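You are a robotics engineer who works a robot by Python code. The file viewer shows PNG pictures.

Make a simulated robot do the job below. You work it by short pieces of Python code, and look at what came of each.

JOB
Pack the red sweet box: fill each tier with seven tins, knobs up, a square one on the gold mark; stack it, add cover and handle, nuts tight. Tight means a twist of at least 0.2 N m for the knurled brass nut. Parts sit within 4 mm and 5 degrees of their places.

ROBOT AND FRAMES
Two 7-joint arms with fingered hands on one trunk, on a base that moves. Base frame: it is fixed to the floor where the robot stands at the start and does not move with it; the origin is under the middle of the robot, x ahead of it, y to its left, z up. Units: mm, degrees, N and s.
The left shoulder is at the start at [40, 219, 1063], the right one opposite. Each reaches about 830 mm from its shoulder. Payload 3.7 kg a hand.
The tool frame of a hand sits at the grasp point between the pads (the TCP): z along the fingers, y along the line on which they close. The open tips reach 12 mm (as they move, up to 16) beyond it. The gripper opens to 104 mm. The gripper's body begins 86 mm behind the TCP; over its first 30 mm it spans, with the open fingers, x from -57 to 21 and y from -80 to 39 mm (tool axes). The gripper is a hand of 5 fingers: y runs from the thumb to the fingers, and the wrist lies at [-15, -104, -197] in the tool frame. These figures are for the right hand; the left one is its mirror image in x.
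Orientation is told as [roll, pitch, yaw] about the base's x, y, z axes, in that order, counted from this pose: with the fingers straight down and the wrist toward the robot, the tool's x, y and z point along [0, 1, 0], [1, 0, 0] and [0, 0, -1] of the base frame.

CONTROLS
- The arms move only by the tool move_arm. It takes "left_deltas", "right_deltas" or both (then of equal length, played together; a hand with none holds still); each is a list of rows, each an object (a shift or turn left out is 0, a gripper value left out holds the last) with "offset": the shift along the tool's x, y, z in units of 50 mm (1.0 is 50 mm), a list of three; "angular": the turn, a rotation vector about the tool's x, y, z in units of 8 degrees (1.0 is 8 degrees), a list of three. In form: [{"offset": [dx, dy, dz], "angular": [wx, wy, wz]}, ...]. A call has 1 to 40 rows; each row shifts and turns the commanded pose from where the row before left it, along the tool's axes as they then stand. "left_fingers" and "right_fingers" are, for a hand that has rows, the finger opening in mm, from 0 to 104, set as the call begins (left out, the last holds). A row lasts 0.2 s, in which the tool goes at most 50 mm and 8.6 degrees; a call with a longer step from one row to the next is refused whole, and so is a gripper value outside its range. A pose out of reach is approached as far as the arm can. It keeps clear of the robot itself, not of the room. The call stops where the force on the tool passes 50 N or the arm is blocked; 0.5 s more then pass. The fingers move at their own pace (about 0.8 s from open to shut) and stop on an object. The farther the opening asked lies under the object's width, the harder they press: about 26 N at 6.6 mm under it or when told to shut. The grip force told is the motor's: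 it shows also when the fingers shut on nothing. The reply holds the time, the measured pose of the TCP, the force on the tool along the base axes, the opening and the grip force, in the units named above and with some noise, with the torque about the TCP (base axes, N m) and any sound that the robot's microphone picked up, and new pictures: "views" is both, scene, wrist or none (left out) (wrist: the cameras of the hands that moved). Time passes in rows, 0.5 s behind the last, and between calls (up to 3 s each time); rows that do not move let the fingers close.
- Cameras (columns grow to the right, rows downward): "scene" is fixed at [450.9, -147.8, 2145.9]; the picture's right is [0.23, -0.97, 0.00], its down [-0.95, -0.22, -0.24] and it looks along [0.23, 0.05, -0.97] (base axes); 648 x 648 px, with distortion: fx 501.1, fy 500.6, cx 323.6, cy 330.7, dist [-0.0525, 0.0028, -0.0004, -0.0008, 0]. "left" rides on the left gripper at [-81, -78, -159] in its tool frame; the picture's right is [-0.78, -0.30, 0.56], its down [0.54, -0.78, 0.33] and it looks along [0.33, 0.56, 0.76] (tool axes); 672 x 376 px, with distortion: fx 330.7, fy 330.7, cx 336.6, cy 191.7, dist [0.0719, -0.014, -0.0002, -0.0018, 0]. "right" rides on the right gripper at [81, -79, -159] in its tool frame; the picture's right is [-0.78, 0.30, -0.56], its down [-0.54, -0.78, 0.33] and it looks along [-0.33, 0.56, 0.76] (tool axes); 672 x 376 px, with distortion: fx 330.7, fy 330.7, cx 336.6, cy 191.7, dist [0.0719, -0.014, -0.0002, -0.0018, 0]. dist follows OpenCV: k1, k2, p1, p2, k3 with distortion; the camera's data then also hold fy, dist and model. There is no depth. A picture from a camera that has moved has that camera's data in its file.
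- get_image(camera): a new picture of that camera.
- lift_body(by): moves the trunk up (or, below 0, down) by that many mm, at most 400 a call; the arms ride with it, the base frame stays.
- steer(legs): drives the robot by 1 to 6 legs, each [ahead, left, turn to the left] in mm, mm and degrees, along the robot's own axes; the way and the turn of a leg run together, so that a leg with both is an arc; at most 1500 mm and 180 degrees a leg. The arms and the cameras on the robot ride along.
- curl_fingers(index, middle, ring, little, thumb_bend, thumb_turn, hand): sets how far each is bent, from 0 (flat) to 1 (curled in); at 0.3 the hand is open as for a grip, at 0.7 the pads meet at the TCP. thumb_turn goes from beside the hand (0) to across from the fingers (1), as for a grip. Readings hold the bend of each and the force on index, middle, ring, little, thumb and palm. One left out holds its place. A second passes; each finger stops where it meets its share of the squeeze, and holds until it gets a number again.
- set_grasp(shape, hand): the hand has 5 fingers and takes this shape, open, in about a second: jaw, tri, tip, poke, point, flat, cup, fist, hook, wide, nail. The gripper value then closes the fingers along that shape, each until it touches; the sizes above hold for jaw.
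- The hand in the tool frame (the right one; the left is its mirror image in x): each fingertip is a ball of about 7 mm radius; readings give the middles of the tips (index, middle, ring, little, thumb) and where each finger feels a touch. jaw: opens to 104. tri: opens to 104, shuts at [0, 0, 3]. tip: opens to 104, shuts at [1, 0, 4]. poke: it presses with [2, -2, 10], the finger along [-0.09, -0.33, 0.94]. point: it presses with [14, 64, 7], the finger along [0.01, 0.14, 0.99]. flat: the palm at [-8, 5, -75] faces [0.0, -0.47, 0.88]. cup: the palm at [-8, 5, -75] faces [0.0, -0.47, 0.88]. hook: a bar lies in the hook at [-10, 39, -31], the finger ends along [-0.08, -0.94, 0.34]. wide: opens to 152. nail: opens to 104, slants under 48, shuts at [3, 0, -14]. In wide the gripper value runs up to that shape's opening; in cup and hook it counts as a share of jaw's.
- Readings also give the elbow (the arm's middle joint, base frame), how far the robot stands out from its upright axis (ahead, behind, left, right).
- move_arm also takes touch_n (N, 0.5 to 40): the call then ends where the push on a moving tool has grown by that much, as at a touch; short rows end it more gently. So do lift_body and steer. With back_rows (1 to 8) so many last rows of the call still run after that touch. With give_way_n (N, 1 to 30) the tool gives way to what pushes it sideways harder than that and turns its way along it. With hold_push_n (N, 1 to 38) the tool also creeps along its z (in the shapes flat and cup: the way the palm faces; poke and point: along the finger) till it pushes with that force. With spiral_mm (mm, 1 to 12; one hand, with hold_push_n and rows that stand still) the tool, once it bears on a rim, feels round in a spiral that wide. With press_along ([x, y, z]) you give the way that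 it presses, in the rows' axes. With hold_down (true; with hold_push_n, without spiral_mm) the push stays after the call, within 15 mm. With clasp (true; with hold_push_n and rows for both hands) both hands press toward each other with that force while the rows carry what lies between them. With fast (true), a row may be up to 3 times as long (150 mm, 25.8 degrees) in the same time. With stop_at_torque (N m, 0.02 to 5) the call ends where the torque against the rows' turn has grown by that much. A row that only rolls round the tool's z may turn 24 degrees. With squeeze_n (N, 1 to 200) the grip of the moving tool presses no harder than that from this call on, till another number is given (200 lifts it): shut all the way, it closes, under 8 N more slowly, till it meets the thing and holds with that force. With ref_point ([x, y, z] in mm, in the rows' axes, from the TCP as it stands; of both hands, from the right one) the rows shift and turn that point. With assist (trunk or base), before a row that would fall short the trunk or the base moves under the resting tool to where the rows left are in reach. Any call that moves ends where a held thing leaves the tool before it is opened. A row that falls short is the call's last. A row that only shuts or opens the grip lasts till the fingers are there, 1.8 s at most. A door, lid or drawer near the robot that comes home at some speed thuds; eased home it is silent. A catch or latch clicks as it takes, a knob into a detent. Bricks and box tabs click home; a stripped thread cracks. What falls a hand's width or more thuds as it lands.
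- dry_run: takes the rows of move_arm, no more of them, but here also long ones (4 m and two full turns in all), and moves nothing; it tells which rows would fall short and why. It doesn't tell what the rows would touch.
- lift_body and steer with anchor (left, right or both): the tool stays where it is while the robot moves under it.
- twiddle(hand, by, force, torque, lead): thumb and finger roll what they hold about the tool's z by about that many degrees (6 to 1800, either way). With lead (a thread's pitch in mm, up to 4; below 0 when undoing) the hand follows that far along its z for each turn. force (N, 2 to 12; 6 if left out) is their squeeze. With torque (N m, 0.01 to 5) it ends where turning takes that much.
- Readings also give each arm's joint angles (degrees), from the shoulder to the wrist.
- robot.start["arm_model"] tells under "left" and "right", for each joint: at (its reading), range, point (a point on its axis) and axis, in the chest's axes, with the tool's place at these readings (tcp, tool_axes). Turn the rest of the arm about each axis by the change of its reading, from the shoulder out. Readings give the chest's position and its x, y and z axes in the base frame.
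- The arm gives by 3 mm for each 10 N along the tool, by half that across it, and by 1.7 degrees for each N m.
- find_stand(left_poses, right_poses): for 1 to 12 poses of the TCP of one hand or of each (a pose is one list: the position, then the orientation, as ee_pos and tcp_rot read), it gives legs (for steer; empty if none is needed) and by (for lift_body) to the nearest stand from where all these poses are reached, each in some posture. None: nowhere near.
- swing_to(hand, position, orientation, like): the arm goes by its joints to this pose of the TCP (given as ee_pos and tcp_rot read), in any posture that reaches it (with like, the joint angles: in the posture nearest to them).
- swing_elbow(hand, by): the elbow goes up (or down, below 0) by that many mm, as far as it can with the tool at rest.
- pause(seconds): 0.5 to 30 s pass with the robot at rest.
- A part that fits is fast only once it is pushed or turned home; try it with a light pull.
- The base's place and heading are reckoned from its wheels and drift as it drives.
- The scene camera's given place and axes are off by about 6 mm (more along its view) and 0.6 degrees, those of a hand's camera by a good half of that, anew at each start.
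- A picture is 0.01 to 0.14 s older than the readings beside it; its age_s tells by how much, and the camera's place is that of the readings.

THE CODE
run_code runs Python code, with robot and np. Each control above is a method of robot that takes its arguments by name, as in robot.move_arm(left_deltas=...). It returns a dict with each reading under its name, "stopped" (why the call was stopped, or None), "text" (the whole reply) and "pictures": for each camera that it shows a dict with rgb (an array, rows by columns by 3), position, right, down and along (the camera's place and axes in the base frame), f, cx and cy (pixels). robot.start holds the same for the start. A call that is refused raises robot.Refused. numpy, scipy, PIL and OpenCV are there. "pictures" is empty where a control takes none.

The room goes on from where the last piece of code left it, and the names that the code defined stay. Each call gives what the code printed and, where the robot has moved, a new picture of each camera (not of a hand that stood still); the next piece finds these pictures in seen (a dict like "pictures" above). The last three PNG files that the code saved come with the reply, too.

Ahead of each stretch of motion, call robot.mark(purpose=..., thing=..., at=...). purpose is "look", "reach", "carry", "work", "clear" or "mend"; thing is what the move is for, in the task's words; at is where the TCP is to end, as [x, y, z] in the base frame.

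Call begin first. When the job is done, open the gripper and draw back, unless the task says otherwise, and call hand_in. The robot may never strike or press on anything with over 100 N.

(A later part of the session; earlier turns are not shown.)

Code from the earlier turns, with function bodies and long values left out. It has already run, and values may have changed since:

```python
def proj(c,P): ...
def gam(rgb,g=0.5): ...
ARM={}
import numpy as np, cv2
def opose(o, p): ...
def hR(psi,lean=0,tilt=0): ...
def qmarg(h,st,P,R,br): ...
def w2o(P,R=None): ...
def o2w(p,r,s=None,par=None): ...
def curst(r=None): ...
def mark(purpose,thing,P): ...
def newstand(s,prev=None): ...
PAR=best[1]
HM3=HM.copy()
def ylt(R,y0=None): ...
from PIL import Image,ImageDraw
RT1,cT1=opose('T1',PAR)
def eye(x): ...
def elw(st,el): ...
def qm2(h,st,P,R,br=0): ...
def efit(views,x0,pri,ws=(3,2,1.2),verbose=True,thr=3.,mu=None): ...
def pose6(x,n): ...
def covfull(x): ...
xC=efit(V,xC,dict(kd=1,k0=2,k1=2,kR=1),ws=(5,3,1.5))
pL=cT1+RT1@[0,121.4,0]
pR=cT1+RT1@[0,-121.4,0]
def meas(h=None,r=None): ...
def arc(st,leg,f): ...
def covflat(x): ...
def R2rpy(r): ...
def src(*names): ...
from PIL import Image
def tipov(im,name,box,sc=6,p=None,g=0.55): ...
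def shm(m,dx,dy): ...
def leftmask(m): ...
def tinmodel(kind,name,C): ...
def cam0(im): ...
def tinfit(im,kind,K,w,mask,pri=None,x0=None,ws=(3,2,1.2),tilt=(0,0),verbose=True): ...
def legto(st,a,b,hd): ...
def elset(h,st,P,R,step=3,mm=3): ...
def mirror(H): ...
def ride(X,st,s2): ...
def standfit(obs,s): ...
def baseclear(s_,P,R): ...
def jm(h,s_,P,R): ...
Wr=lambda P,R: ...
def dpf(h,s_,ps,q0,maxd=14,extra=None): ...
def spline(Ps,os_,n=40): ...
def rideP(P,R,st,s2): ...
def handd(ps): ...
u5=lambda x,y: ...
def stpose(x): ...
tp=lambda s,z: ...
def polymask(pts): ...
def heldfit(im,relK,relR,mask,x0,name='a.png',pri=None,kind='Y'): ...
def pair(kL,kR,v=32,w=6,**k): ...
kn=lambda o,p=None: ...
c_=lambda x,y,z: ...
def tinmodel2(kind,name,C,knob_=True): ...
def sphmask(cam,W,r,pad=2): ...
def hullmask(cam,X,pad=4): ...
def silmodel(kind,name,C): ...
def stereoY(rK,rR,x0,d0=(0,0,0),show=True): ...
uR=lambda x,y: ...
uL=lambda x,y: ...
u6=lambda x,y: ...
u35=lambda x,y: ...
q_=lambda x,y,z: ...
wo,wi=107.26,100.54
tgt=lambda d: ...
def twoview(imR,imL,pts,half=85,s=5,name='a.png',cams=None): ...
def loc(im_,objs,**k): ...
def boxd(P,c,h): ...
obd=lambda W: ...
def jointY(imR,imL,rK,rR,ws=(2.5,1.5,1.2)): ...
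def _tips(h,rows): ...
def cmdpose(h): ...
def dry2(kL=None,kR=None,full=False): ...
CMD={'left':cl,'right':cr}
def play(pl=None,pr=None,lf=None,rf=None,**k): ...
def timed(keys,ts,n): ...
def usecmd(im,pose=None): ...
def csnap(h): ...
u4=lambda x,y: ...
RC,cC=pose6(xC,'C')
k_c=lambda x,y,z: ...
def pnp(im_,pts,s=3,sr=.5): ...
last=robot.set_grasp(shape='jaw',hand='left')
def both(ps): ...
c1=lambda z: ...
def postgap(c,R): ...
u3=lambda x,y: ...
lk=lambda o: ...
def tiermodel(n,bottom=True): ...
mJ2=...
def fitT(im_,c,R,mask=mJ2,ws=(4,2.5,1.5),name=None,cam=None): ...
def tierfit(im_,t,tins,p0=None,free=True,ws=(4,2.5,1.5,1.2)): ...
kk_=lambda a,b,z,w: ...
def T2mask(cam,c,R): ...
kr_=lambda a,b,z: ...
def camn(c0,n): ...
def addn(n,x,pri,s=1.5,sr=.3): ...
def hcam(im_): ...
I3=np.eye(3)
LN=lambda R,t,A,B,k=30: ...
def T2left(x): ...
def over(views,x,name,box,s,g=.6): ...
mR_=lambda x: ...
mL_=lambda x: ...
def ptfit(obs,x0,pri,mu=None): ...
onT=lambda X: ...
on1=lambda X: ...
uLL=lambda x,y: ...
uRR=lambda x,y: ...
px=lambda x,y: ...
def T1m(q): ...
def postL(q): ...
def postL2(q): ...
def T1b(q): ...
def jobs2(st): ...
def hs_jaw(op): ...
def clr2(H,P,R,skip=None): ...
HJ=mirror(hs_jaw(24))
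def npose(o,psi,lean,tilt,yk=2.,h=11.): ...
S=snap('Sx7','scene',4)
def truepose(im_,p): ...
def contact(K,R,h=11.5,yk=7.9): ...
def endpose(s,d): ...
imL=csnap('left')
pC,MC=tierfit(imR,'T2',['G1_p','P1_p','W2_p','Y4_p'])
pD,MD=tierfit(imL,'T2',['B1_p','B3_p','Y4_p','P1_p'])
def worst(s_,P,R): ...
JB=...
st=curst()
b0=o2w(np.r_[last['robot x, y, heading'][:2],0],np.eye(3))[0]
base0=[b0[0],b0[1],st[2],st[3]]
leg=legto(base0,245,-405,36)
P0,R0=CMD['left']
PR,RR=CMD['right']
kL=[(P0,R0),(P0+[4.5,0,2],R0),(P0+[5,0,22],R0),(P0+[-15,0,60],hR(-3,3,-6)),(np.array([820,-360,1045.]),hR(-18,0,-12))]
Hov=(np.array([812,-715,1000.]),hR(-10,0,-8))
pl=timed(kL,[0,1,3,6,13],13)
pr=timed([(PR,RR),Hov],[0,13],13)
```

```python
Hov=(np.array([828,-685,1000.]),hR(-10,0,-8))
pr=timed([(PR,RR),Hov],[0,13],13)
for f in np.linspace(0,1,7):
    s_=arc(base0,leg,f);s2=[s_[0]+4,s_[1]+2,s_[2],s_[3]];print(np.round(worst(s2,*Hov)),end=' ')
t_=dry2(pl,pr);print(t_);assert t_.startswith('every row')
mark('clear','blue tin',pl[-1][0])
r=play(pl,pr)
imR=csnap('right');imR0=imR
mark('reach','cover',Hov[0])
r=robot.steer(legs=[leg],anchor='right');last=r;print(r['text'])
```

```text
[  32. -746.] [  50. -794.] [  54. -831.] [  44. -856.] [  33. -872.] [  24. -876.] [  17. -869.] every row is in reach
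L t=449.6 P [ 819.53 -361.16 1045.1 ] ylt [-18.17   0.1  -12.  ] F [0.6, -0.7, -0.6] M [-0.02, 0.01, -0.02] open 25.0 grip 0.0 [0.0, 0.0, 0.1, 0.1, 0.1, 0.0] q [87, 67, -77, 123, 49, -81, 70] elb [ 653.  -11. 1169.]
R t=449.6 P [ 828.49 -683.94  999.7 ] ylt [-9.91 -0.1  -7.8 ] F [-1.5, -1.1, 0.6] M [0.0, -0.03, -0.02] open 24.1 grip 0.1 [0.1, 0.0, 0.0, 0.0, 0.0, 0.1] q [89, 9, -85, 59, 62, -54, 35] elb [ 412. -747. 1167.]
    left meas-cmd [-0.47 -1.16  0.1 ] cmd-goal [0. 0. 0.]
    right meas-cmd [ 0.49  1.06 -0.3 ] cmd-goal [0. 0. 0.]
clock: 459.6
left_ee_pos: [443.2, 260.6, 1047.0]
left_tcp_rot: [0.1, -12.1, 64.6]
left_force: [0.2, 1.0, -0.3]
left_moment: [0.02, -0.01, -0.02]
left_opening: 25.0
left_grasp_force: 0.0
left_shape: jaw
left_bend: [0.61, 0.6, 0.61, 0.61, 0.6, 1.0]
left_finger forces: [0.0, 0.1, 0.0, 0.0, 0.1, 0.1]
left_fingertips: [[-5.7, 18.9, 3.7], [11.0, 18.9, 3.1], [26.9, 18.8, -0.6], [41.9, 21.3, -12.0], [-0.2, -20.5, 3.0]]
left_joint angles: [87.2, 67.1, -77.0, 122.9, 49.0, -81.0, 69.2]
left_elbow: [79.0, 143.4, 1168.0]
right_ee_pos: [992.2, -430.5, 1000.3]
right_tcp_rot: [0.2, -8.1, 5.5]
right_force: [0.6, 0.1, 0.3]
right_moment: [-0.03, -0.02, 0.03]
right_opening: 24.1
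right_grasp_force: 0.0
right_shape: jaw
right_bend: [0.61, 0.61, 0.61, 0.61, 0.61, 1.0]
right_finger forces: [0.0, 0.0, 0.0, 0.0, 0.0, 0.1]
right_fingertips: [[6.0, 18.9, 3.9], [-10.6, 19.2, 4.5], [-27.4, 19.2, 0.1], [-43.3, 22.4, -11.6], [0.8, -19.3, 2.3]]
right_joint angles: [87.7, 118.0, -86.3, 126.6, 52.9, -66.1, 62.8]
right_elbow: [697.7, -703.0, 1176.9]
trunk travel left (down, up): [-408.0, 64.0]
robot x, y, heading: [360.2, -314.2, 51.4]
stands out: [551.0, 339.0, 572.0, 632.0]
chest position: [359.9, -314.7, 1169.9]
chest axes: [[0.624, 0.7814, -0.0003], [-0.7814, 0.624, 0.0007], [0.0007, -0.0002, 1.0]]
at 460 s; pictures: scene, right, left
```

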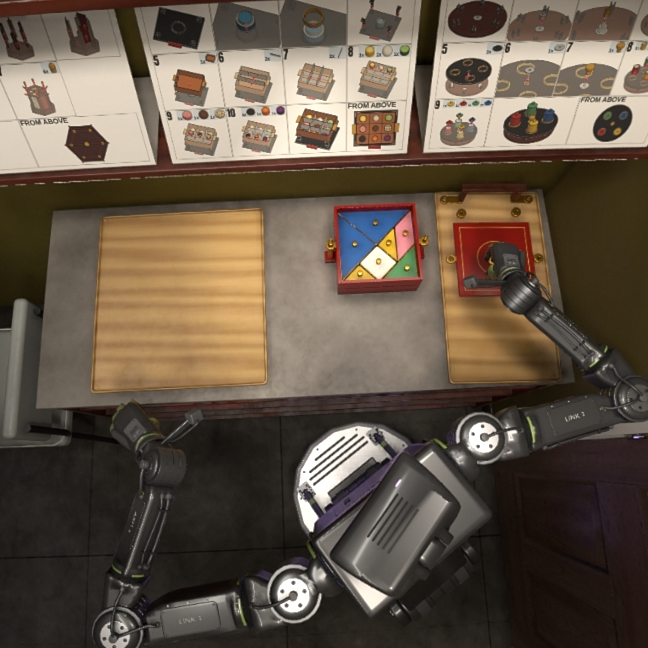

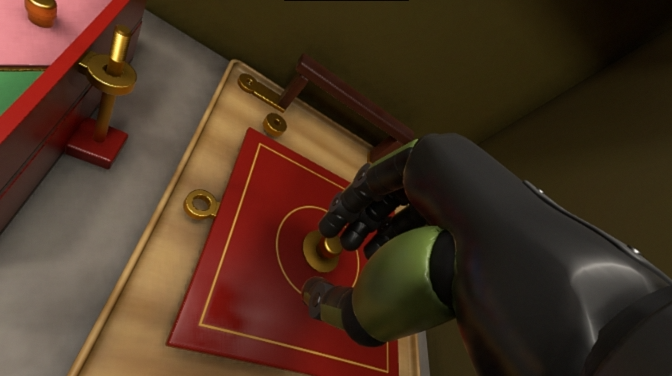

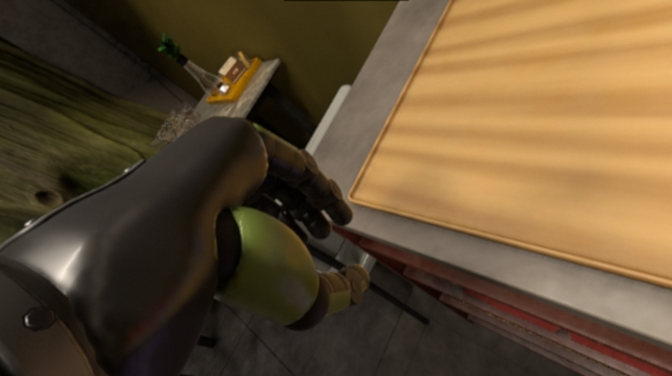

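```python
STAND=5;newstand(5)
CMD['left']=cmdpose('left');CMD['right']=cmdpose('right');print(CMD['right'][0],meas('right')[0],ylt(CMD['right'][1]))
imR=csnap('right')
def draw(im_,X,name,s=2.5,g=.6,c=None):
    a=Image.fromarray(gam(im_['c']['rgb'],g)).resize((int(672*s),int(376*s)),Image.BICUBIC);d=ImageDraw.Draw(a)
    for q in (proj(c or cam0(im_),np.array(X,float))+.5)*s: d.ellipse([q[0]-2,q[1]-2,q[0]+2,q[1]+2],fill=(0,255,255))
    a.save(name)
Rc_,tc_=pose6(xC,'C');g_=xC['gl']
X=[tc_+Rc_@[g_*i,g_*j,0] for i,j in((1,1),(-1,1),(-1,-1))]+[np.r_[pR[:2],989],tc_+Rc_@[0,121.4,0],np.array([1029.9,-675.4,881])]
draw(imR,X,'a.png');draw(imR0,X,'b.png')
```

```text
[ 820.54 -696.7   999.95] [ 820.64 -697.25 1000.3 ] [-11.01   0.22  -8.12]
at 460 s; pictures: scene, a.png, b.png
```

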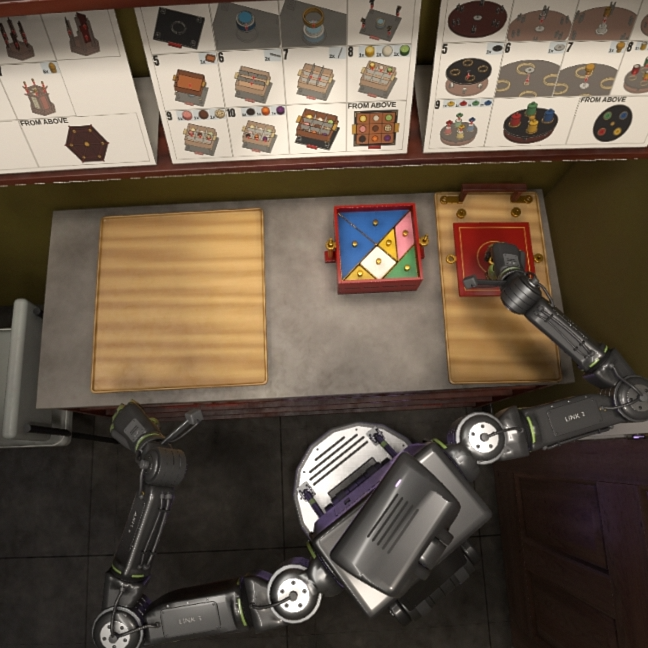

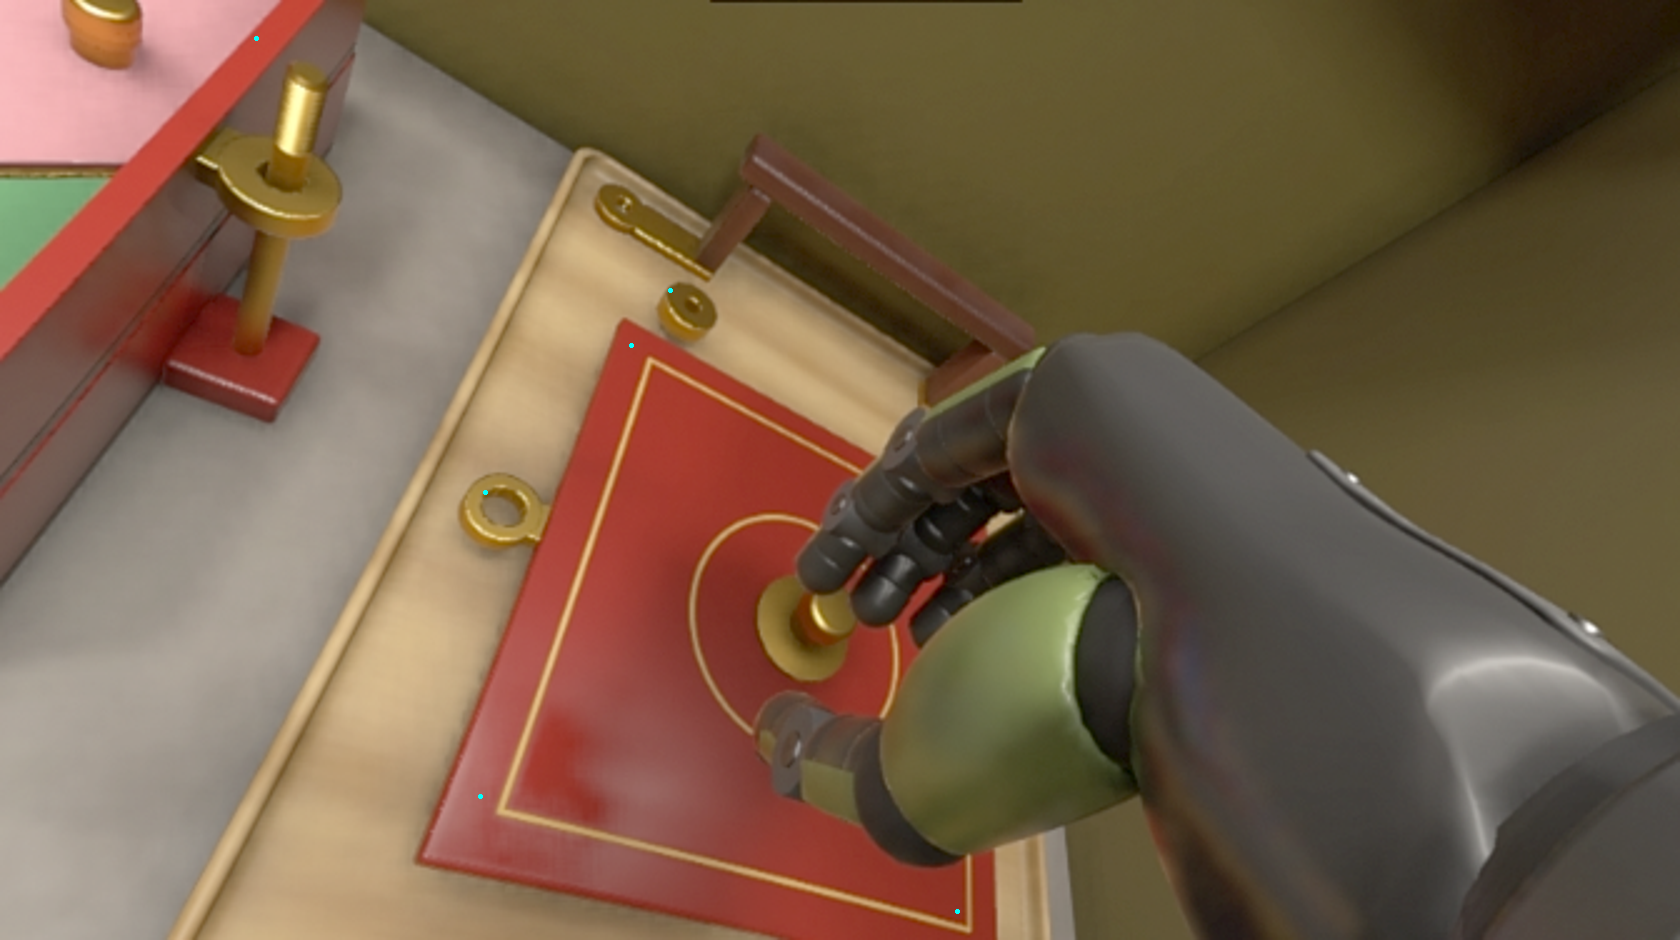

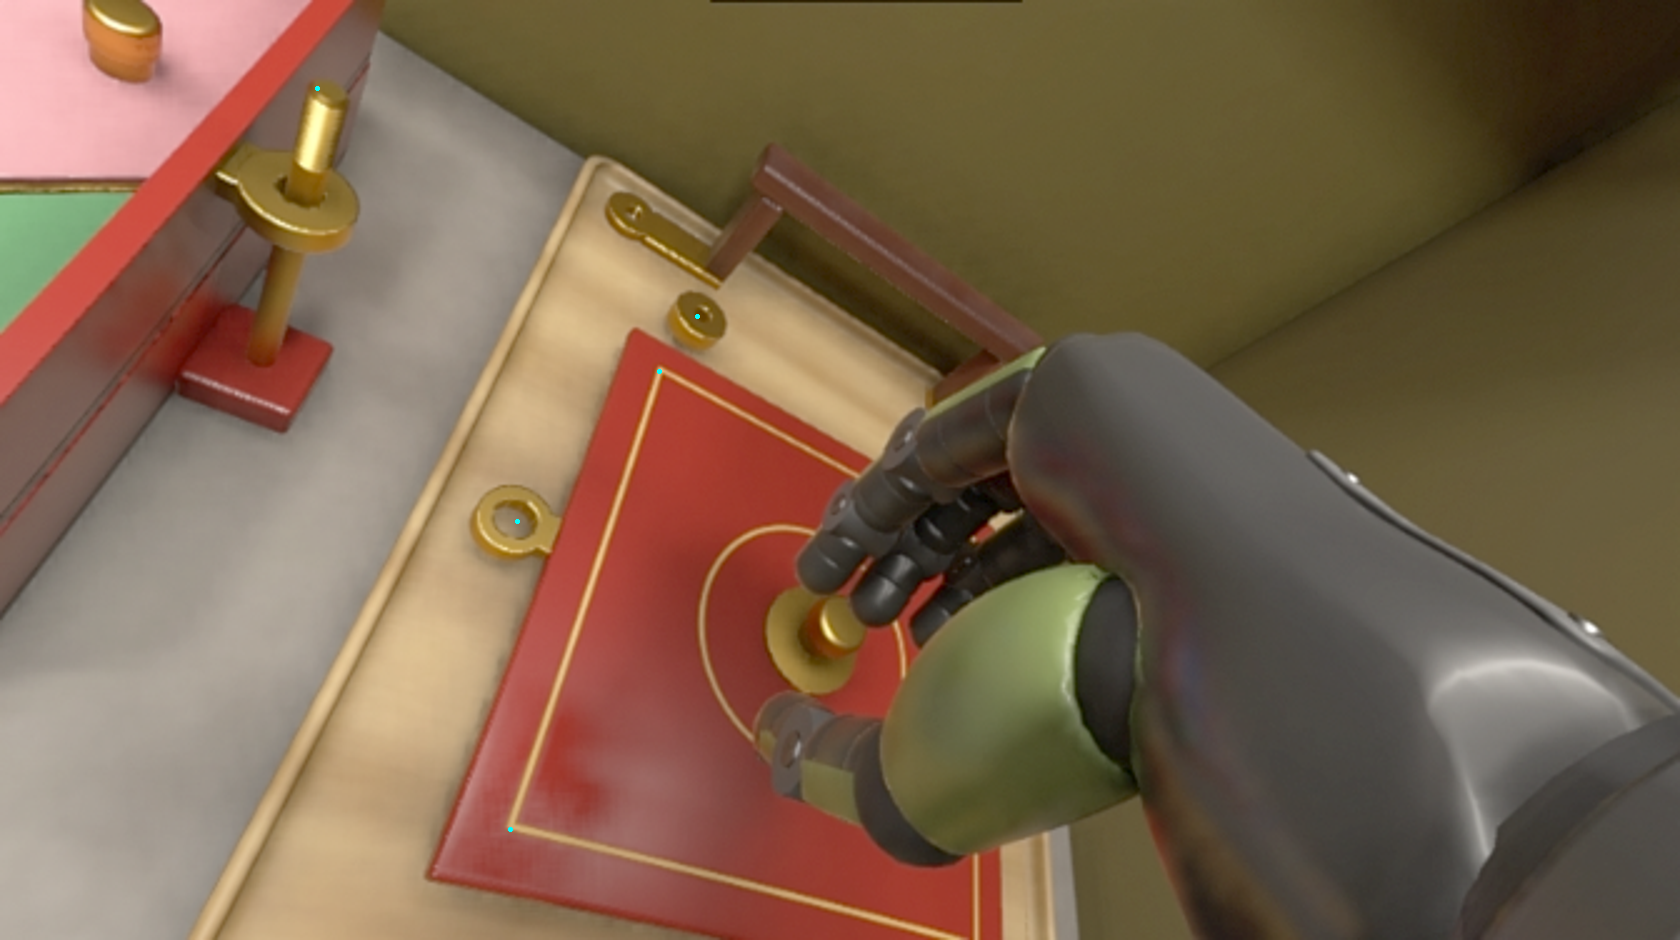

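```python
p25=lambda x,y:np.array([x/2.5-.5,y/2.5-.5])
obs=[(imR,X[0],p25(651,359),.5),(imR,X[1],p25(500,812),.5),(imR,X[2],p25(970,931),.5),(imR,X[3],p25(307,75),1.5)]
cmdR=w2o(*CMD['right']);cmdL=w2o(*CMD['left'])
standfit(obs,5)
CMD['right']=o2w(*cmdR);CMD['left']=o2w(*cmdL);print(CMD['right'][0],ylt(CMD['right'][1]),curst())
cR=camn(hcam(imR),'R0');x=dict(xC);pr_={};addn('R0',x,pr_,2,.3)
def boxR(q):
    R,t=opose('T2',PAR);return [LN(R,t,(-60,-wo,0),(60,-wo,0)),LN(R,t,(-60,-wi,0),(60,-wi,0)),('s',I3,np.r_[pR[:2],0],968,984,3.9,6),('s',I3,np.r_[pR[:2],0],885,925,3.9,6)]
V=[(imR,cR,lambda q:covfull(q)+boxR(q),mJ2)]
xx=efit(V,x,pr_,ws=(2.5,1.5,1.2),verbose=2)
over(V,xx,'a.png',[np.array((0,0,450,376))],3.4)
print('elbow',o2w(np.array(last['right_elbow']),np.eye(3))[0])
```

```text
[-2.92  6.49  0.92] [ 0.4  1.3  0.7 -0.4  0.4  0.3 -1.8 -2.2]
[ 823.78 -689.64  999.95] [-10.09   0.22  -8.12] [np.float64(246.8651794176675), np.float64(-406.8888952965725), np.float64(35.61896125933807), np.float64(1169.9)]
n [161] res 0.23 R0x=-0.30(0.17) R0rx=-0.08(0.07) R0y=0.14(0.16) R0ry=0.14(0.09) R0z=0.99(0.16) R0rz=0.02(0.04)
elbow [ 466.41 -872.38 1176.9 ]
at 460 s; pictures: a.png
```

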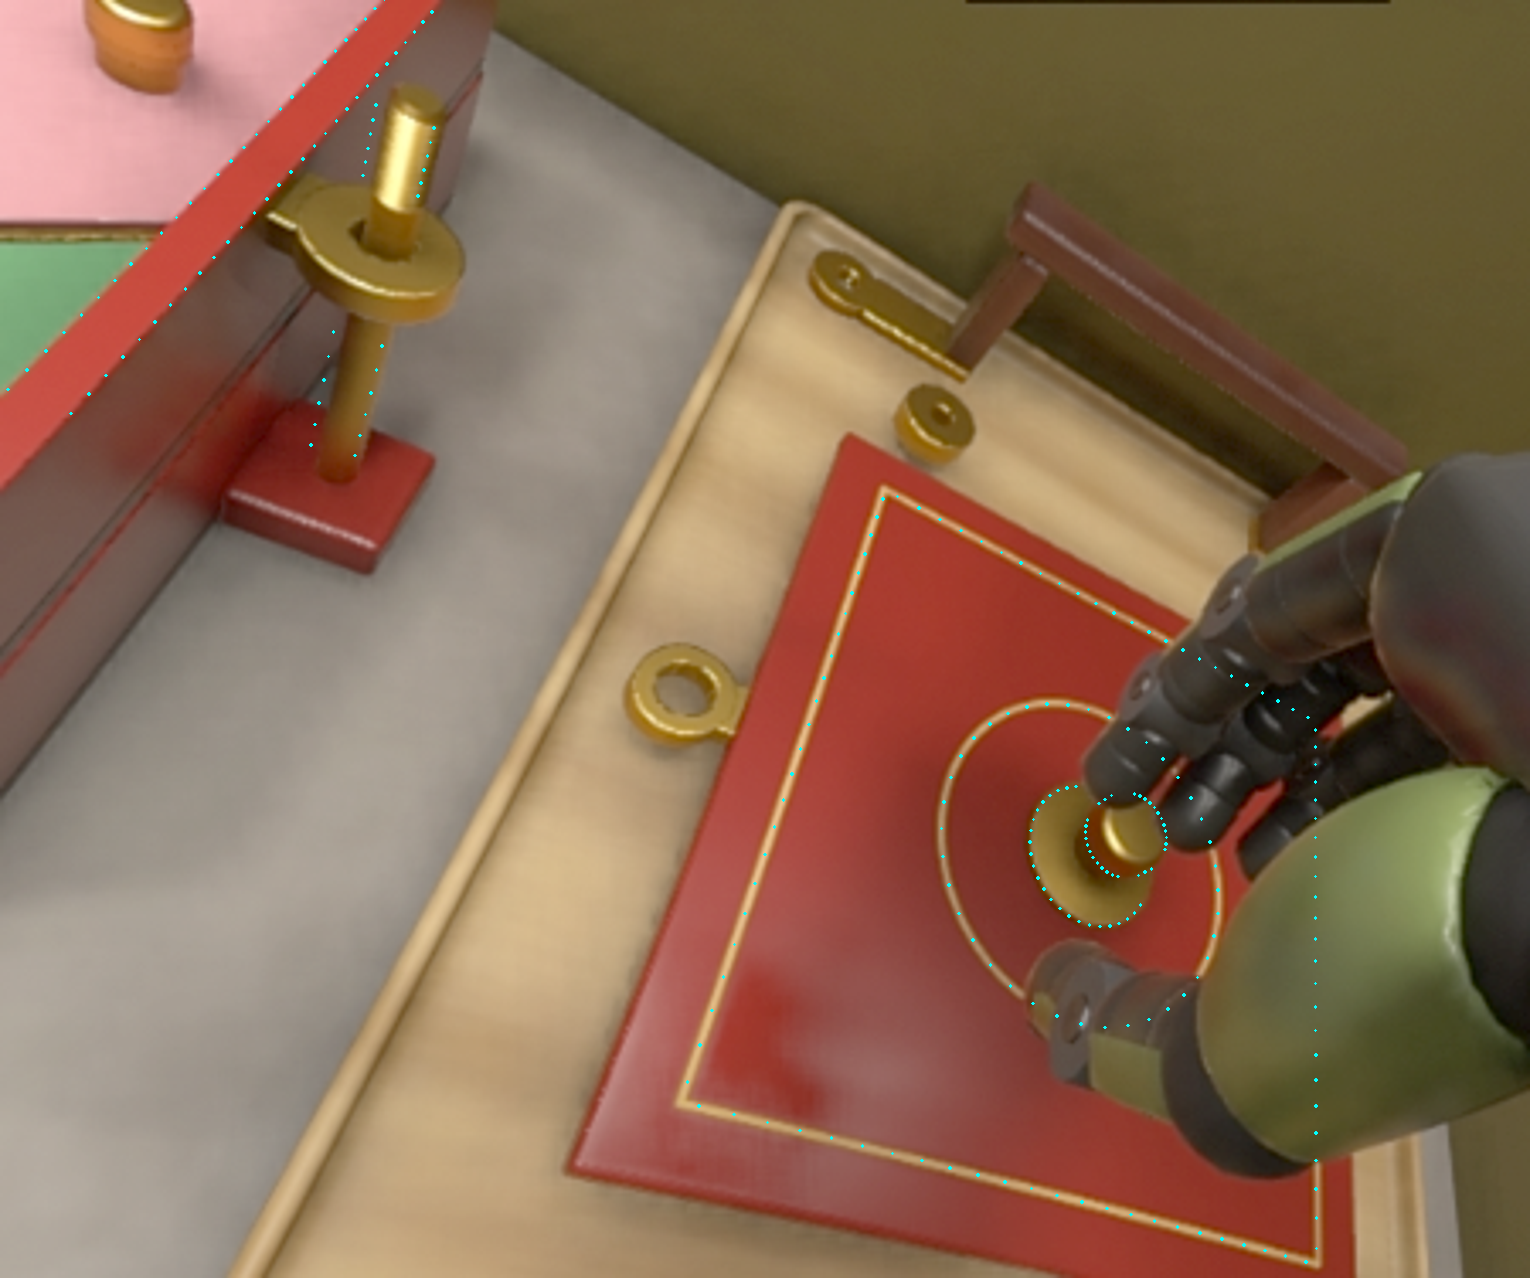

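```python
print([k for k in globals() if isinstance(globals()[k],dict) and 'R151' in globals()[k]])
IMS=[k for k in globals() if isinstance(globals()[k],dict) and 'R151' in globals()[k]]
D_=globals()[IMS[0]] if IMS else None
print(type(D_['R151']) if D_ else None)
```

```text
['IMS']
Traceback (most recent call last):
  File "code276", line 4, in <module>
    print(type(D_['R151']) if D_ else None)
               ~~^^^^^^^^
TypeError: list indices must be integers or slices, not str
at 460 s; pictures: none, as the robot has not moved
```

```python
import gc
old=[o for o in gc.get_objects() if isinstance(o,dict) and 'R151' in o and 'R100' in o];print(len(old))
if old: IMS=old[0]
else: IMS={o['id']:o for o in gc.get_objects() if isinstance(o,dict) and 'id' in o and 'c' in o and 'cam' in o}
D_=None;print(len(IMS),list(IMS)[-25:])
```

```text
0
146 ['R83', 'R84', 'R85', 'R86', 'R87', 'R88', 'R89', 'R90', 'R91', 'R92', 'S3', 'R93', 'L94', 'L95', 'L96', 'L97', 'L98', 'Sx1', 'L99', 'Sx2', 'L100', 'Sx3', 'Sfree', 'L101', 'R102']
at 460 s; pictures: none, as the robot has not moved
```

```python
for o in [imR,imR0,imL,S,MC[0][0],MD[0][0]]: IMS[o['id']]=o
print(sorted(k for k in IMS if k[1:].isdigit() and int(k[1:])>135))
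i151=MC[0][0]
def T2m(q,parts):
    R,t=pose6(q,'T');o=[]
    if 'r' in parts: o+=[LN(R,t,(-wo+4,-wo,0),(70,-wo,0)),LN(R,t,(-wi+4,-wi,0),(70,-wi,0))]
    if 'n' in parts: o+=[LN(R,t,(-wo,-wo+4,0),(-wo,20,0)),LN(R,t,(-wi,-wi+4,0),(-wi,20,0)),LN(R,t,(-wo,-wo,-4),(-wo,-wo,-90),20),LN(R,t,(-wo,-wo+4,-94),(-wo,20,-94))]
    return o
def postm(q):
    t=np.array([q['pa'],q['pb'],0]);return [('s',I3,t,966,984,q['pr'],6),('s',I3,t,888,922,q['pr2'],8),('c',I3,t,q['pz'],3.1,110,250),('c',I3,np.array([q['ea'],q['eb'],0]),953.5,q['er'],60,150),('c',I3,np.array([q['ea'],q['eb'],0]),945.5,q['er'],-60,70)]
x=dict(xC);x.update(Ta=916.2,Tb=-423.7,Tz=957.5,Tw=.65,pa=917.7,pb=-546.5,pz=989,pr=3.9,pr2=3.7,ea=917.6,eb=-546.3,er=12.8);pr_=dict(pa=3,pb=3,pz=3,pr=.5,pr2=.5,ea=3,eb=3,er=1)
for n in('R0','R1','R2'): addn(n,x,pr_,1.5,.2)
V=[(imR,camn(hcam(imR),'R0'),lambda q:T2m(q,'r')+postm(q)+covfull(q),mJ2),(imR0,camn(hcam(imR0),'R1'),lambda q:T2m(q,'r')+postm(q)+covfull(q),mJ2),(i151,camn(hcam(i151),'R2'),lambda q:T2m(q,'rn')+postm(q),mJ2)]
xp=efit(V,x,pr_,ws=(3,2,1.5,1.2),verbose=2)
over([V[0],V[2]],xp,'a.png',[np.array((50,10,160,160)),np.array((170,20,270,150))],7.5)
```

```text
['L137', 'L139', 'L145', 'L150', 'R142', 'R144', 'R151', 'R152', 'R153']
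n [201, 190, 214] res 0.26 pa=919.26(0.36) pb=-546.20(0.08) pz=987.10(0.29) pr=2.62(0.05) pr2=3.38(0.05) ea=918.96(0.20) eb=-545.56(0.11) er=12.51(0.08) R0x=-0.27(0.16) R0rx=-0.17(0.06) R0y=0.29(0.14) R0ry=0.06(0.08) R0z=0.72(0.15) R0rz=-0.08(0.04) R1x=-0.57(0.17) R1rx=-0.23(0.06) R1y=0.31(0.13) R1ry=0.20(0.09) R1z=0.33(0.16) R1rz=0.17(0.04) R2x=-1.09(0.37) R2rx=-0.04(0.08) R2y=0.64(0.25) R2ry=0.28(0.07) R2z=0.87(0.35) R2rz=0.04(0.05)
at 460 s; pictures: a.png
```

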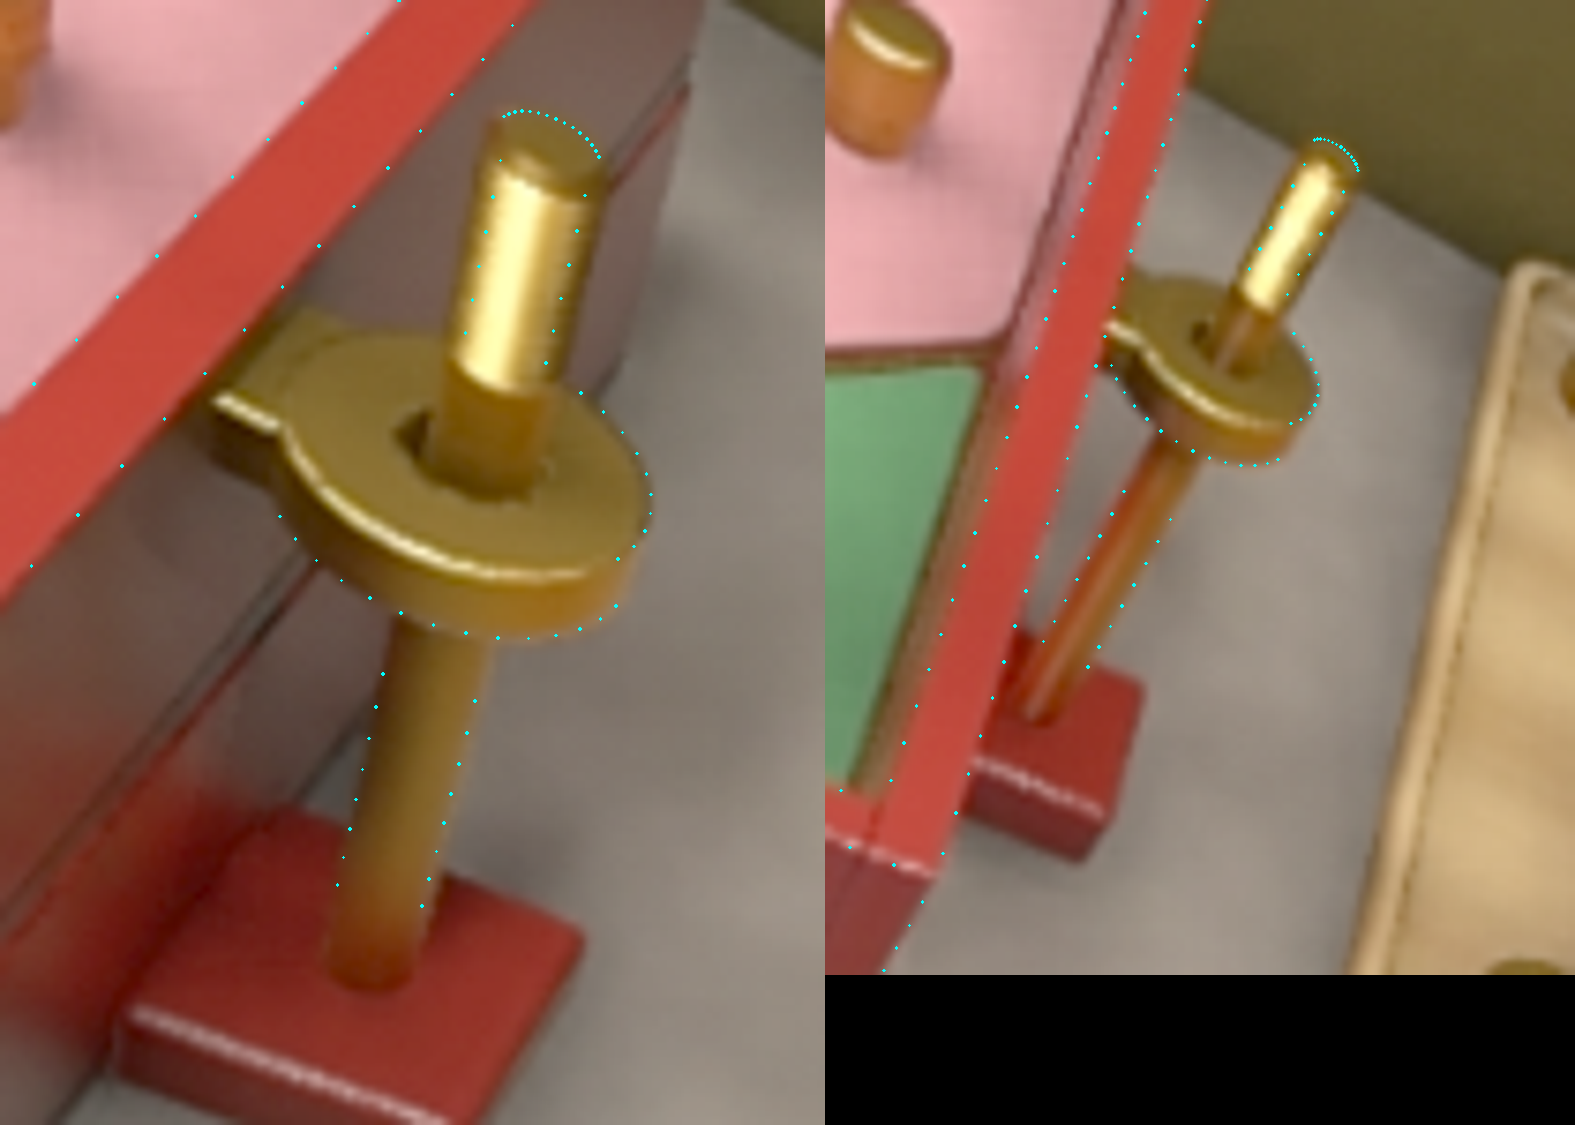

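```python
pR=np.array([918.4,-546.1,910.71]);pL=np.array([915.2,-301.9,910.71])
st=curst();HAND='right'
Rg=hR(-10,0,-3);Kc=np.array([xC['Ca'],xC['Cb'],xC['Cz']]);offz=xx['R0z']
cg=np.array([0,1.3,3.7]);Pg=Kc+[0,0,11.]-Rg@cg-[xx['R0x'],xx['R0y'],offz]
P0,R0=CMD['right']
keys=[(P0,R0),(Pg+[-18,16,55],hR(-10,0,-4.5)),(Pg+[0,0,24],Rg),(Pg+[0,0,6],Rg),(Pg,Rg)]
pr=timed(keys,[0,4,7,10,13],13)
v,Q=dpf('right',st,pr,np.array(last['right_joint angles']));print(Pg,round(v),[round(worst(st,*p)[1]) for p in pr[::3]])
t_=dry2(None,pr);print(t_);assert t_.startswith('every row')
mark('reach','cover',Pg)
last=robot.set_grasp(shape='tri',hand='right')
r=play(None,pr,rf=38,touch_n=None) if 0 else play(None,pr,rf=38)
imR=csnap('right')
x=dict(xC);pr_={};addn('R0',x,pr_,2,.3)
V=[(imR,camn(hcam(imR),'R0'),covfull,HM3)]
xx=efit(V,x,pr_,ws=(4,2.5,1.5,1.2),verbose=2)
over(V,xx,'a.png',[np.array((60,0,520,376))],3.2)
print(last['right_fingertips'])
```

```text
[ 888.91 -753.17  899.85] 17 [-874, -871, -865, -864, -863]
every row is in reach
R t=464.0 P [ 889.92 -753.31  900.1 ] ylt [-10.08  -0.1   -2.9 ] F [0.6, 0.1, -0.7] M [0.01, 0.0, 0.05] open 37.6 grip 0.2 [0.1, 0.1, 0.1, 0.1, 0.0, 0.0] q [84, 109, -100, 101, 55, -45, 56] elb [ 516. -860. 1177.]
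    right meas-cmd [ 1.01 -0.14  0.25] cmd-goal [0. 0. 0.]
n [83] res 0.26 R0x=-0.07(0.09) R0rx=-0.11(0.12) R0y=1.02(0.05) R0ry=0.14(0.10) R0z=0.82(0.15) R0rz=-0.11(0.05)
[[9.0, 25.8, 3.3], [-9.9, 25.6, 4.1], [-25.7, -6.5, -54.7], [-37.1, -8.1, -60.2], [-0.6, -26.9, 3.3]]
at 464 s; pictures: scene, right, a.png
```

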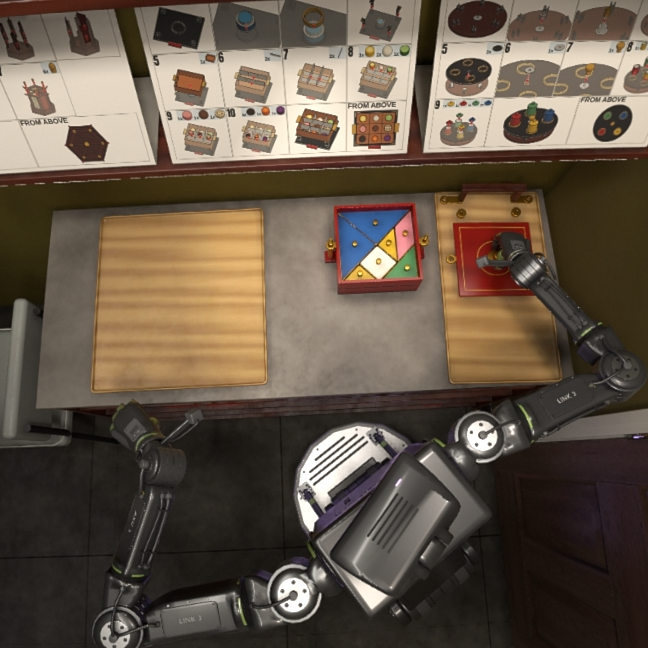

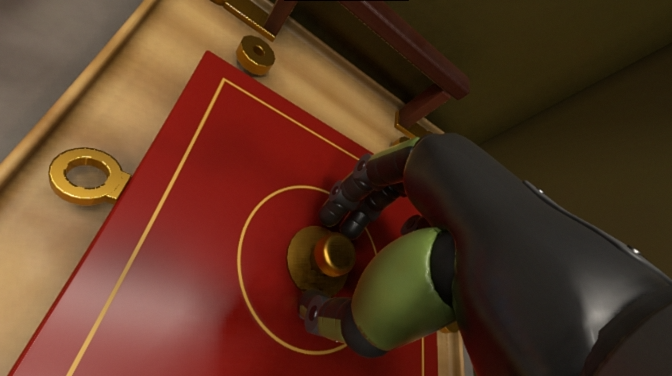

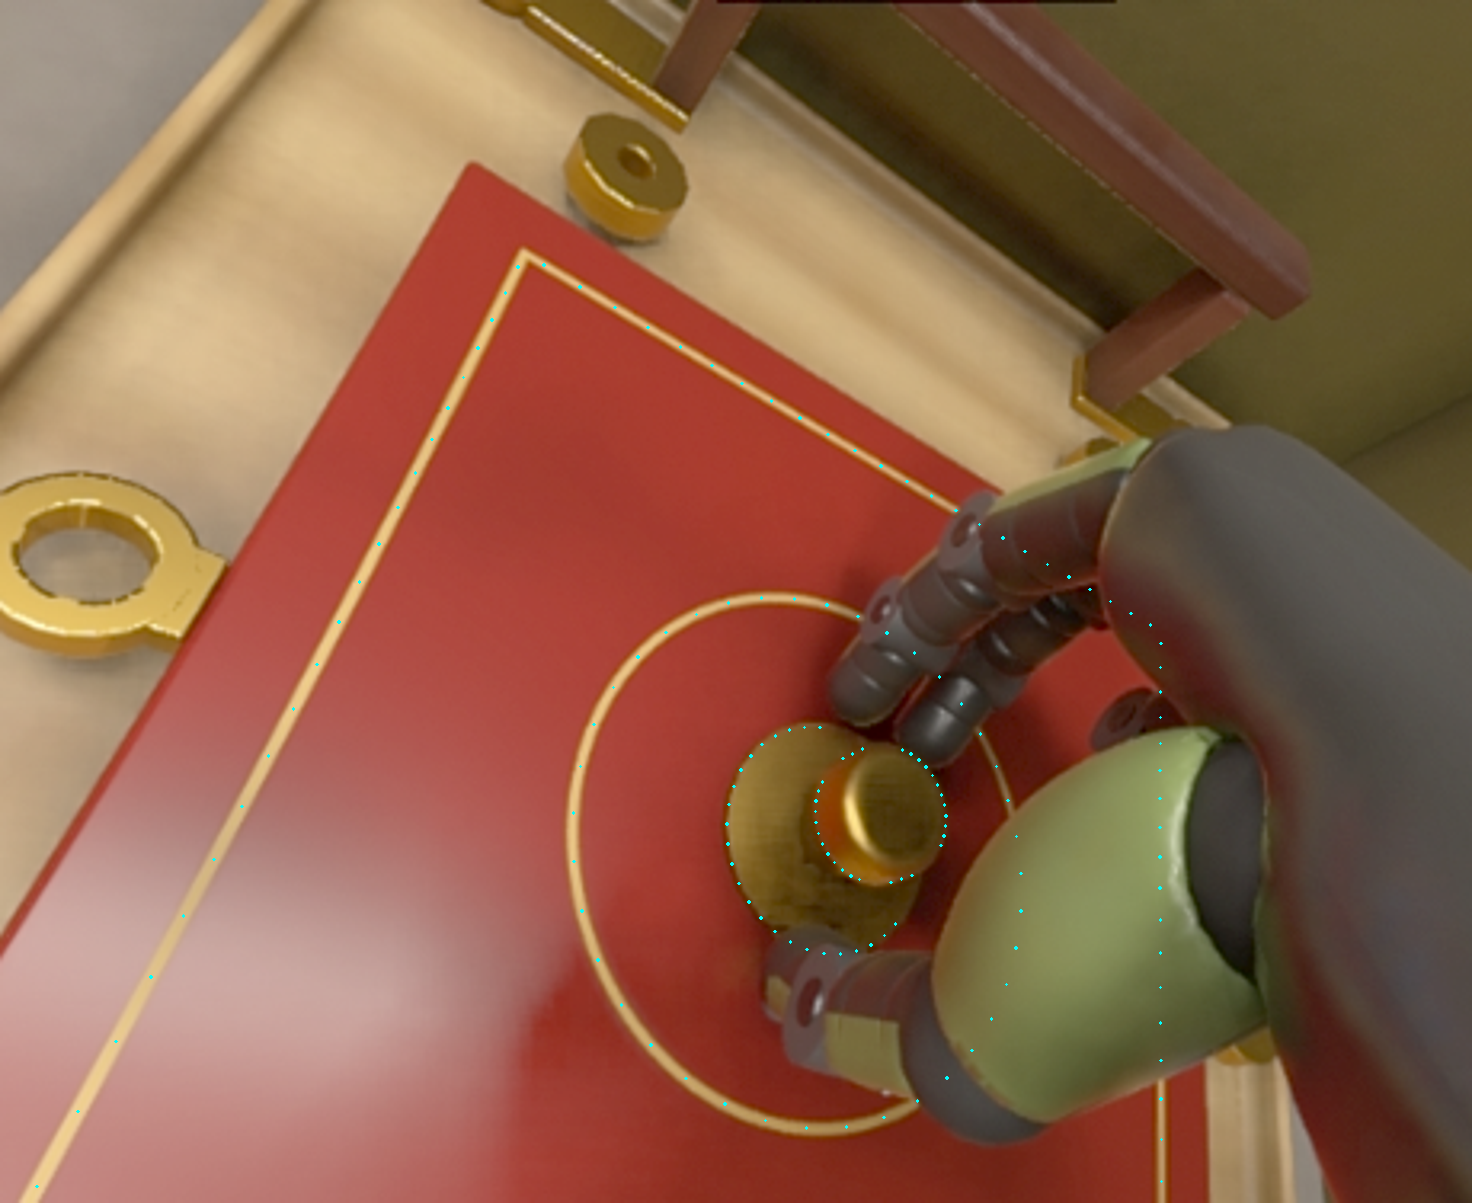

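```python
P0,R0=CMD['right'];P1=P0+[0.2,-.9,-.8]
mark('reach','cover',P1)
r=play(None,[(P0,R0),(P1,R0),(P1,R0),(P1,R0),(P1,R0)],rf=0,squeeze_n=16)
print(last['right_fingertips'],last.get('right_touch'))
assert 10<last['right_opening']<26
mark('carry','cover',P1+[0,0,16])
r=play(None,timed([(P1,R0),(P1+[0,0,16],R0)],[0,5],5))
print(last['right_fingertips'],last.get('right_touch'))
imR=csnap('right')
x=dict(xC);x.update(Cz=xC['Cz']+14.5,Crx=0,Cry=0);pr_=dict(Ca=3,Cb=3,Cz=3,Cw=2,Crx=3,Cry=3)
V=[(imR,cam0(imR),covflat,HM3)]
xx=efit(V,x,pr_,ws=(5,3,1.5,1.2),verbose=2)
over(V,xx,'a.png',[np.array((30,0,520,376))],3.)
```

```text
R t=465.3 P [ 888.68 -752.55  900.1 ] ylt [-10.08  -0.1   -2.9 ] F [0.42, -0.13, 0.52] M [0.02, 0.03, 0.0] open 12.7 grip 5.9 [1.1, 0.9, 0.0, 0.1, 1.3, 0.1] q [84, 109, -100, 101, 55, -45, 56] elb [ 516. -860. 1177.]
    right meas-cmd [-0.43  1.53  1.05] cmd-goal [0. 0. 0.]
[[8.5, 14.1, 3.4], [-9.1, 14.2, 4.8], [-25.7, -6.5, -54.7], [-37.1, -8.1, -60.2], [0.4, -15.0, 3.1]] [[5.1, 8.8, 2.7], [-3.9, 9.6, 2.3], None, None, [-0.1, -8.2, 2.0]]
R t=466.9 P [ 888.99 -754.4   915.1 ] ylt [-10.08  -0.1   -2.9 ] F [0.0, 0.0, -3.4] M [-0.01, -0.02, -0.01] open 10.9 grip 15.8 [7.4, 11.0, 0.1, 0.1, 15.9, 0.0] q [84, 110, -97, 102, 57, -48, 53] elb [ 512. -862. 1178.]
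    right meas-cmd [-0.13 -0.33  0.05] cmd-goal [0. 0. 0.]
[[8.3, 12.6, 4.2], [-7.9, 11.9, 3.7], [-25.5, -6.8, -64.8], [-36.8, -5.7, -69.5], [1.6, -13.4, 3.5]] [[7.3, 10.0, 3.4], [-4.4, 9.0, 3.5], None, None, [1.0, -8.6, 2.9]]
n [62] res 0.08 Ca=889.99(0.10) Cb=-753.54(0.05) Cz=902.39(0.19) Cw=-2.45(0.06) Crx=1.64(0.15) Cry=-0.46(0.13)
at 467 s; pictures: scene, right, a.png
```

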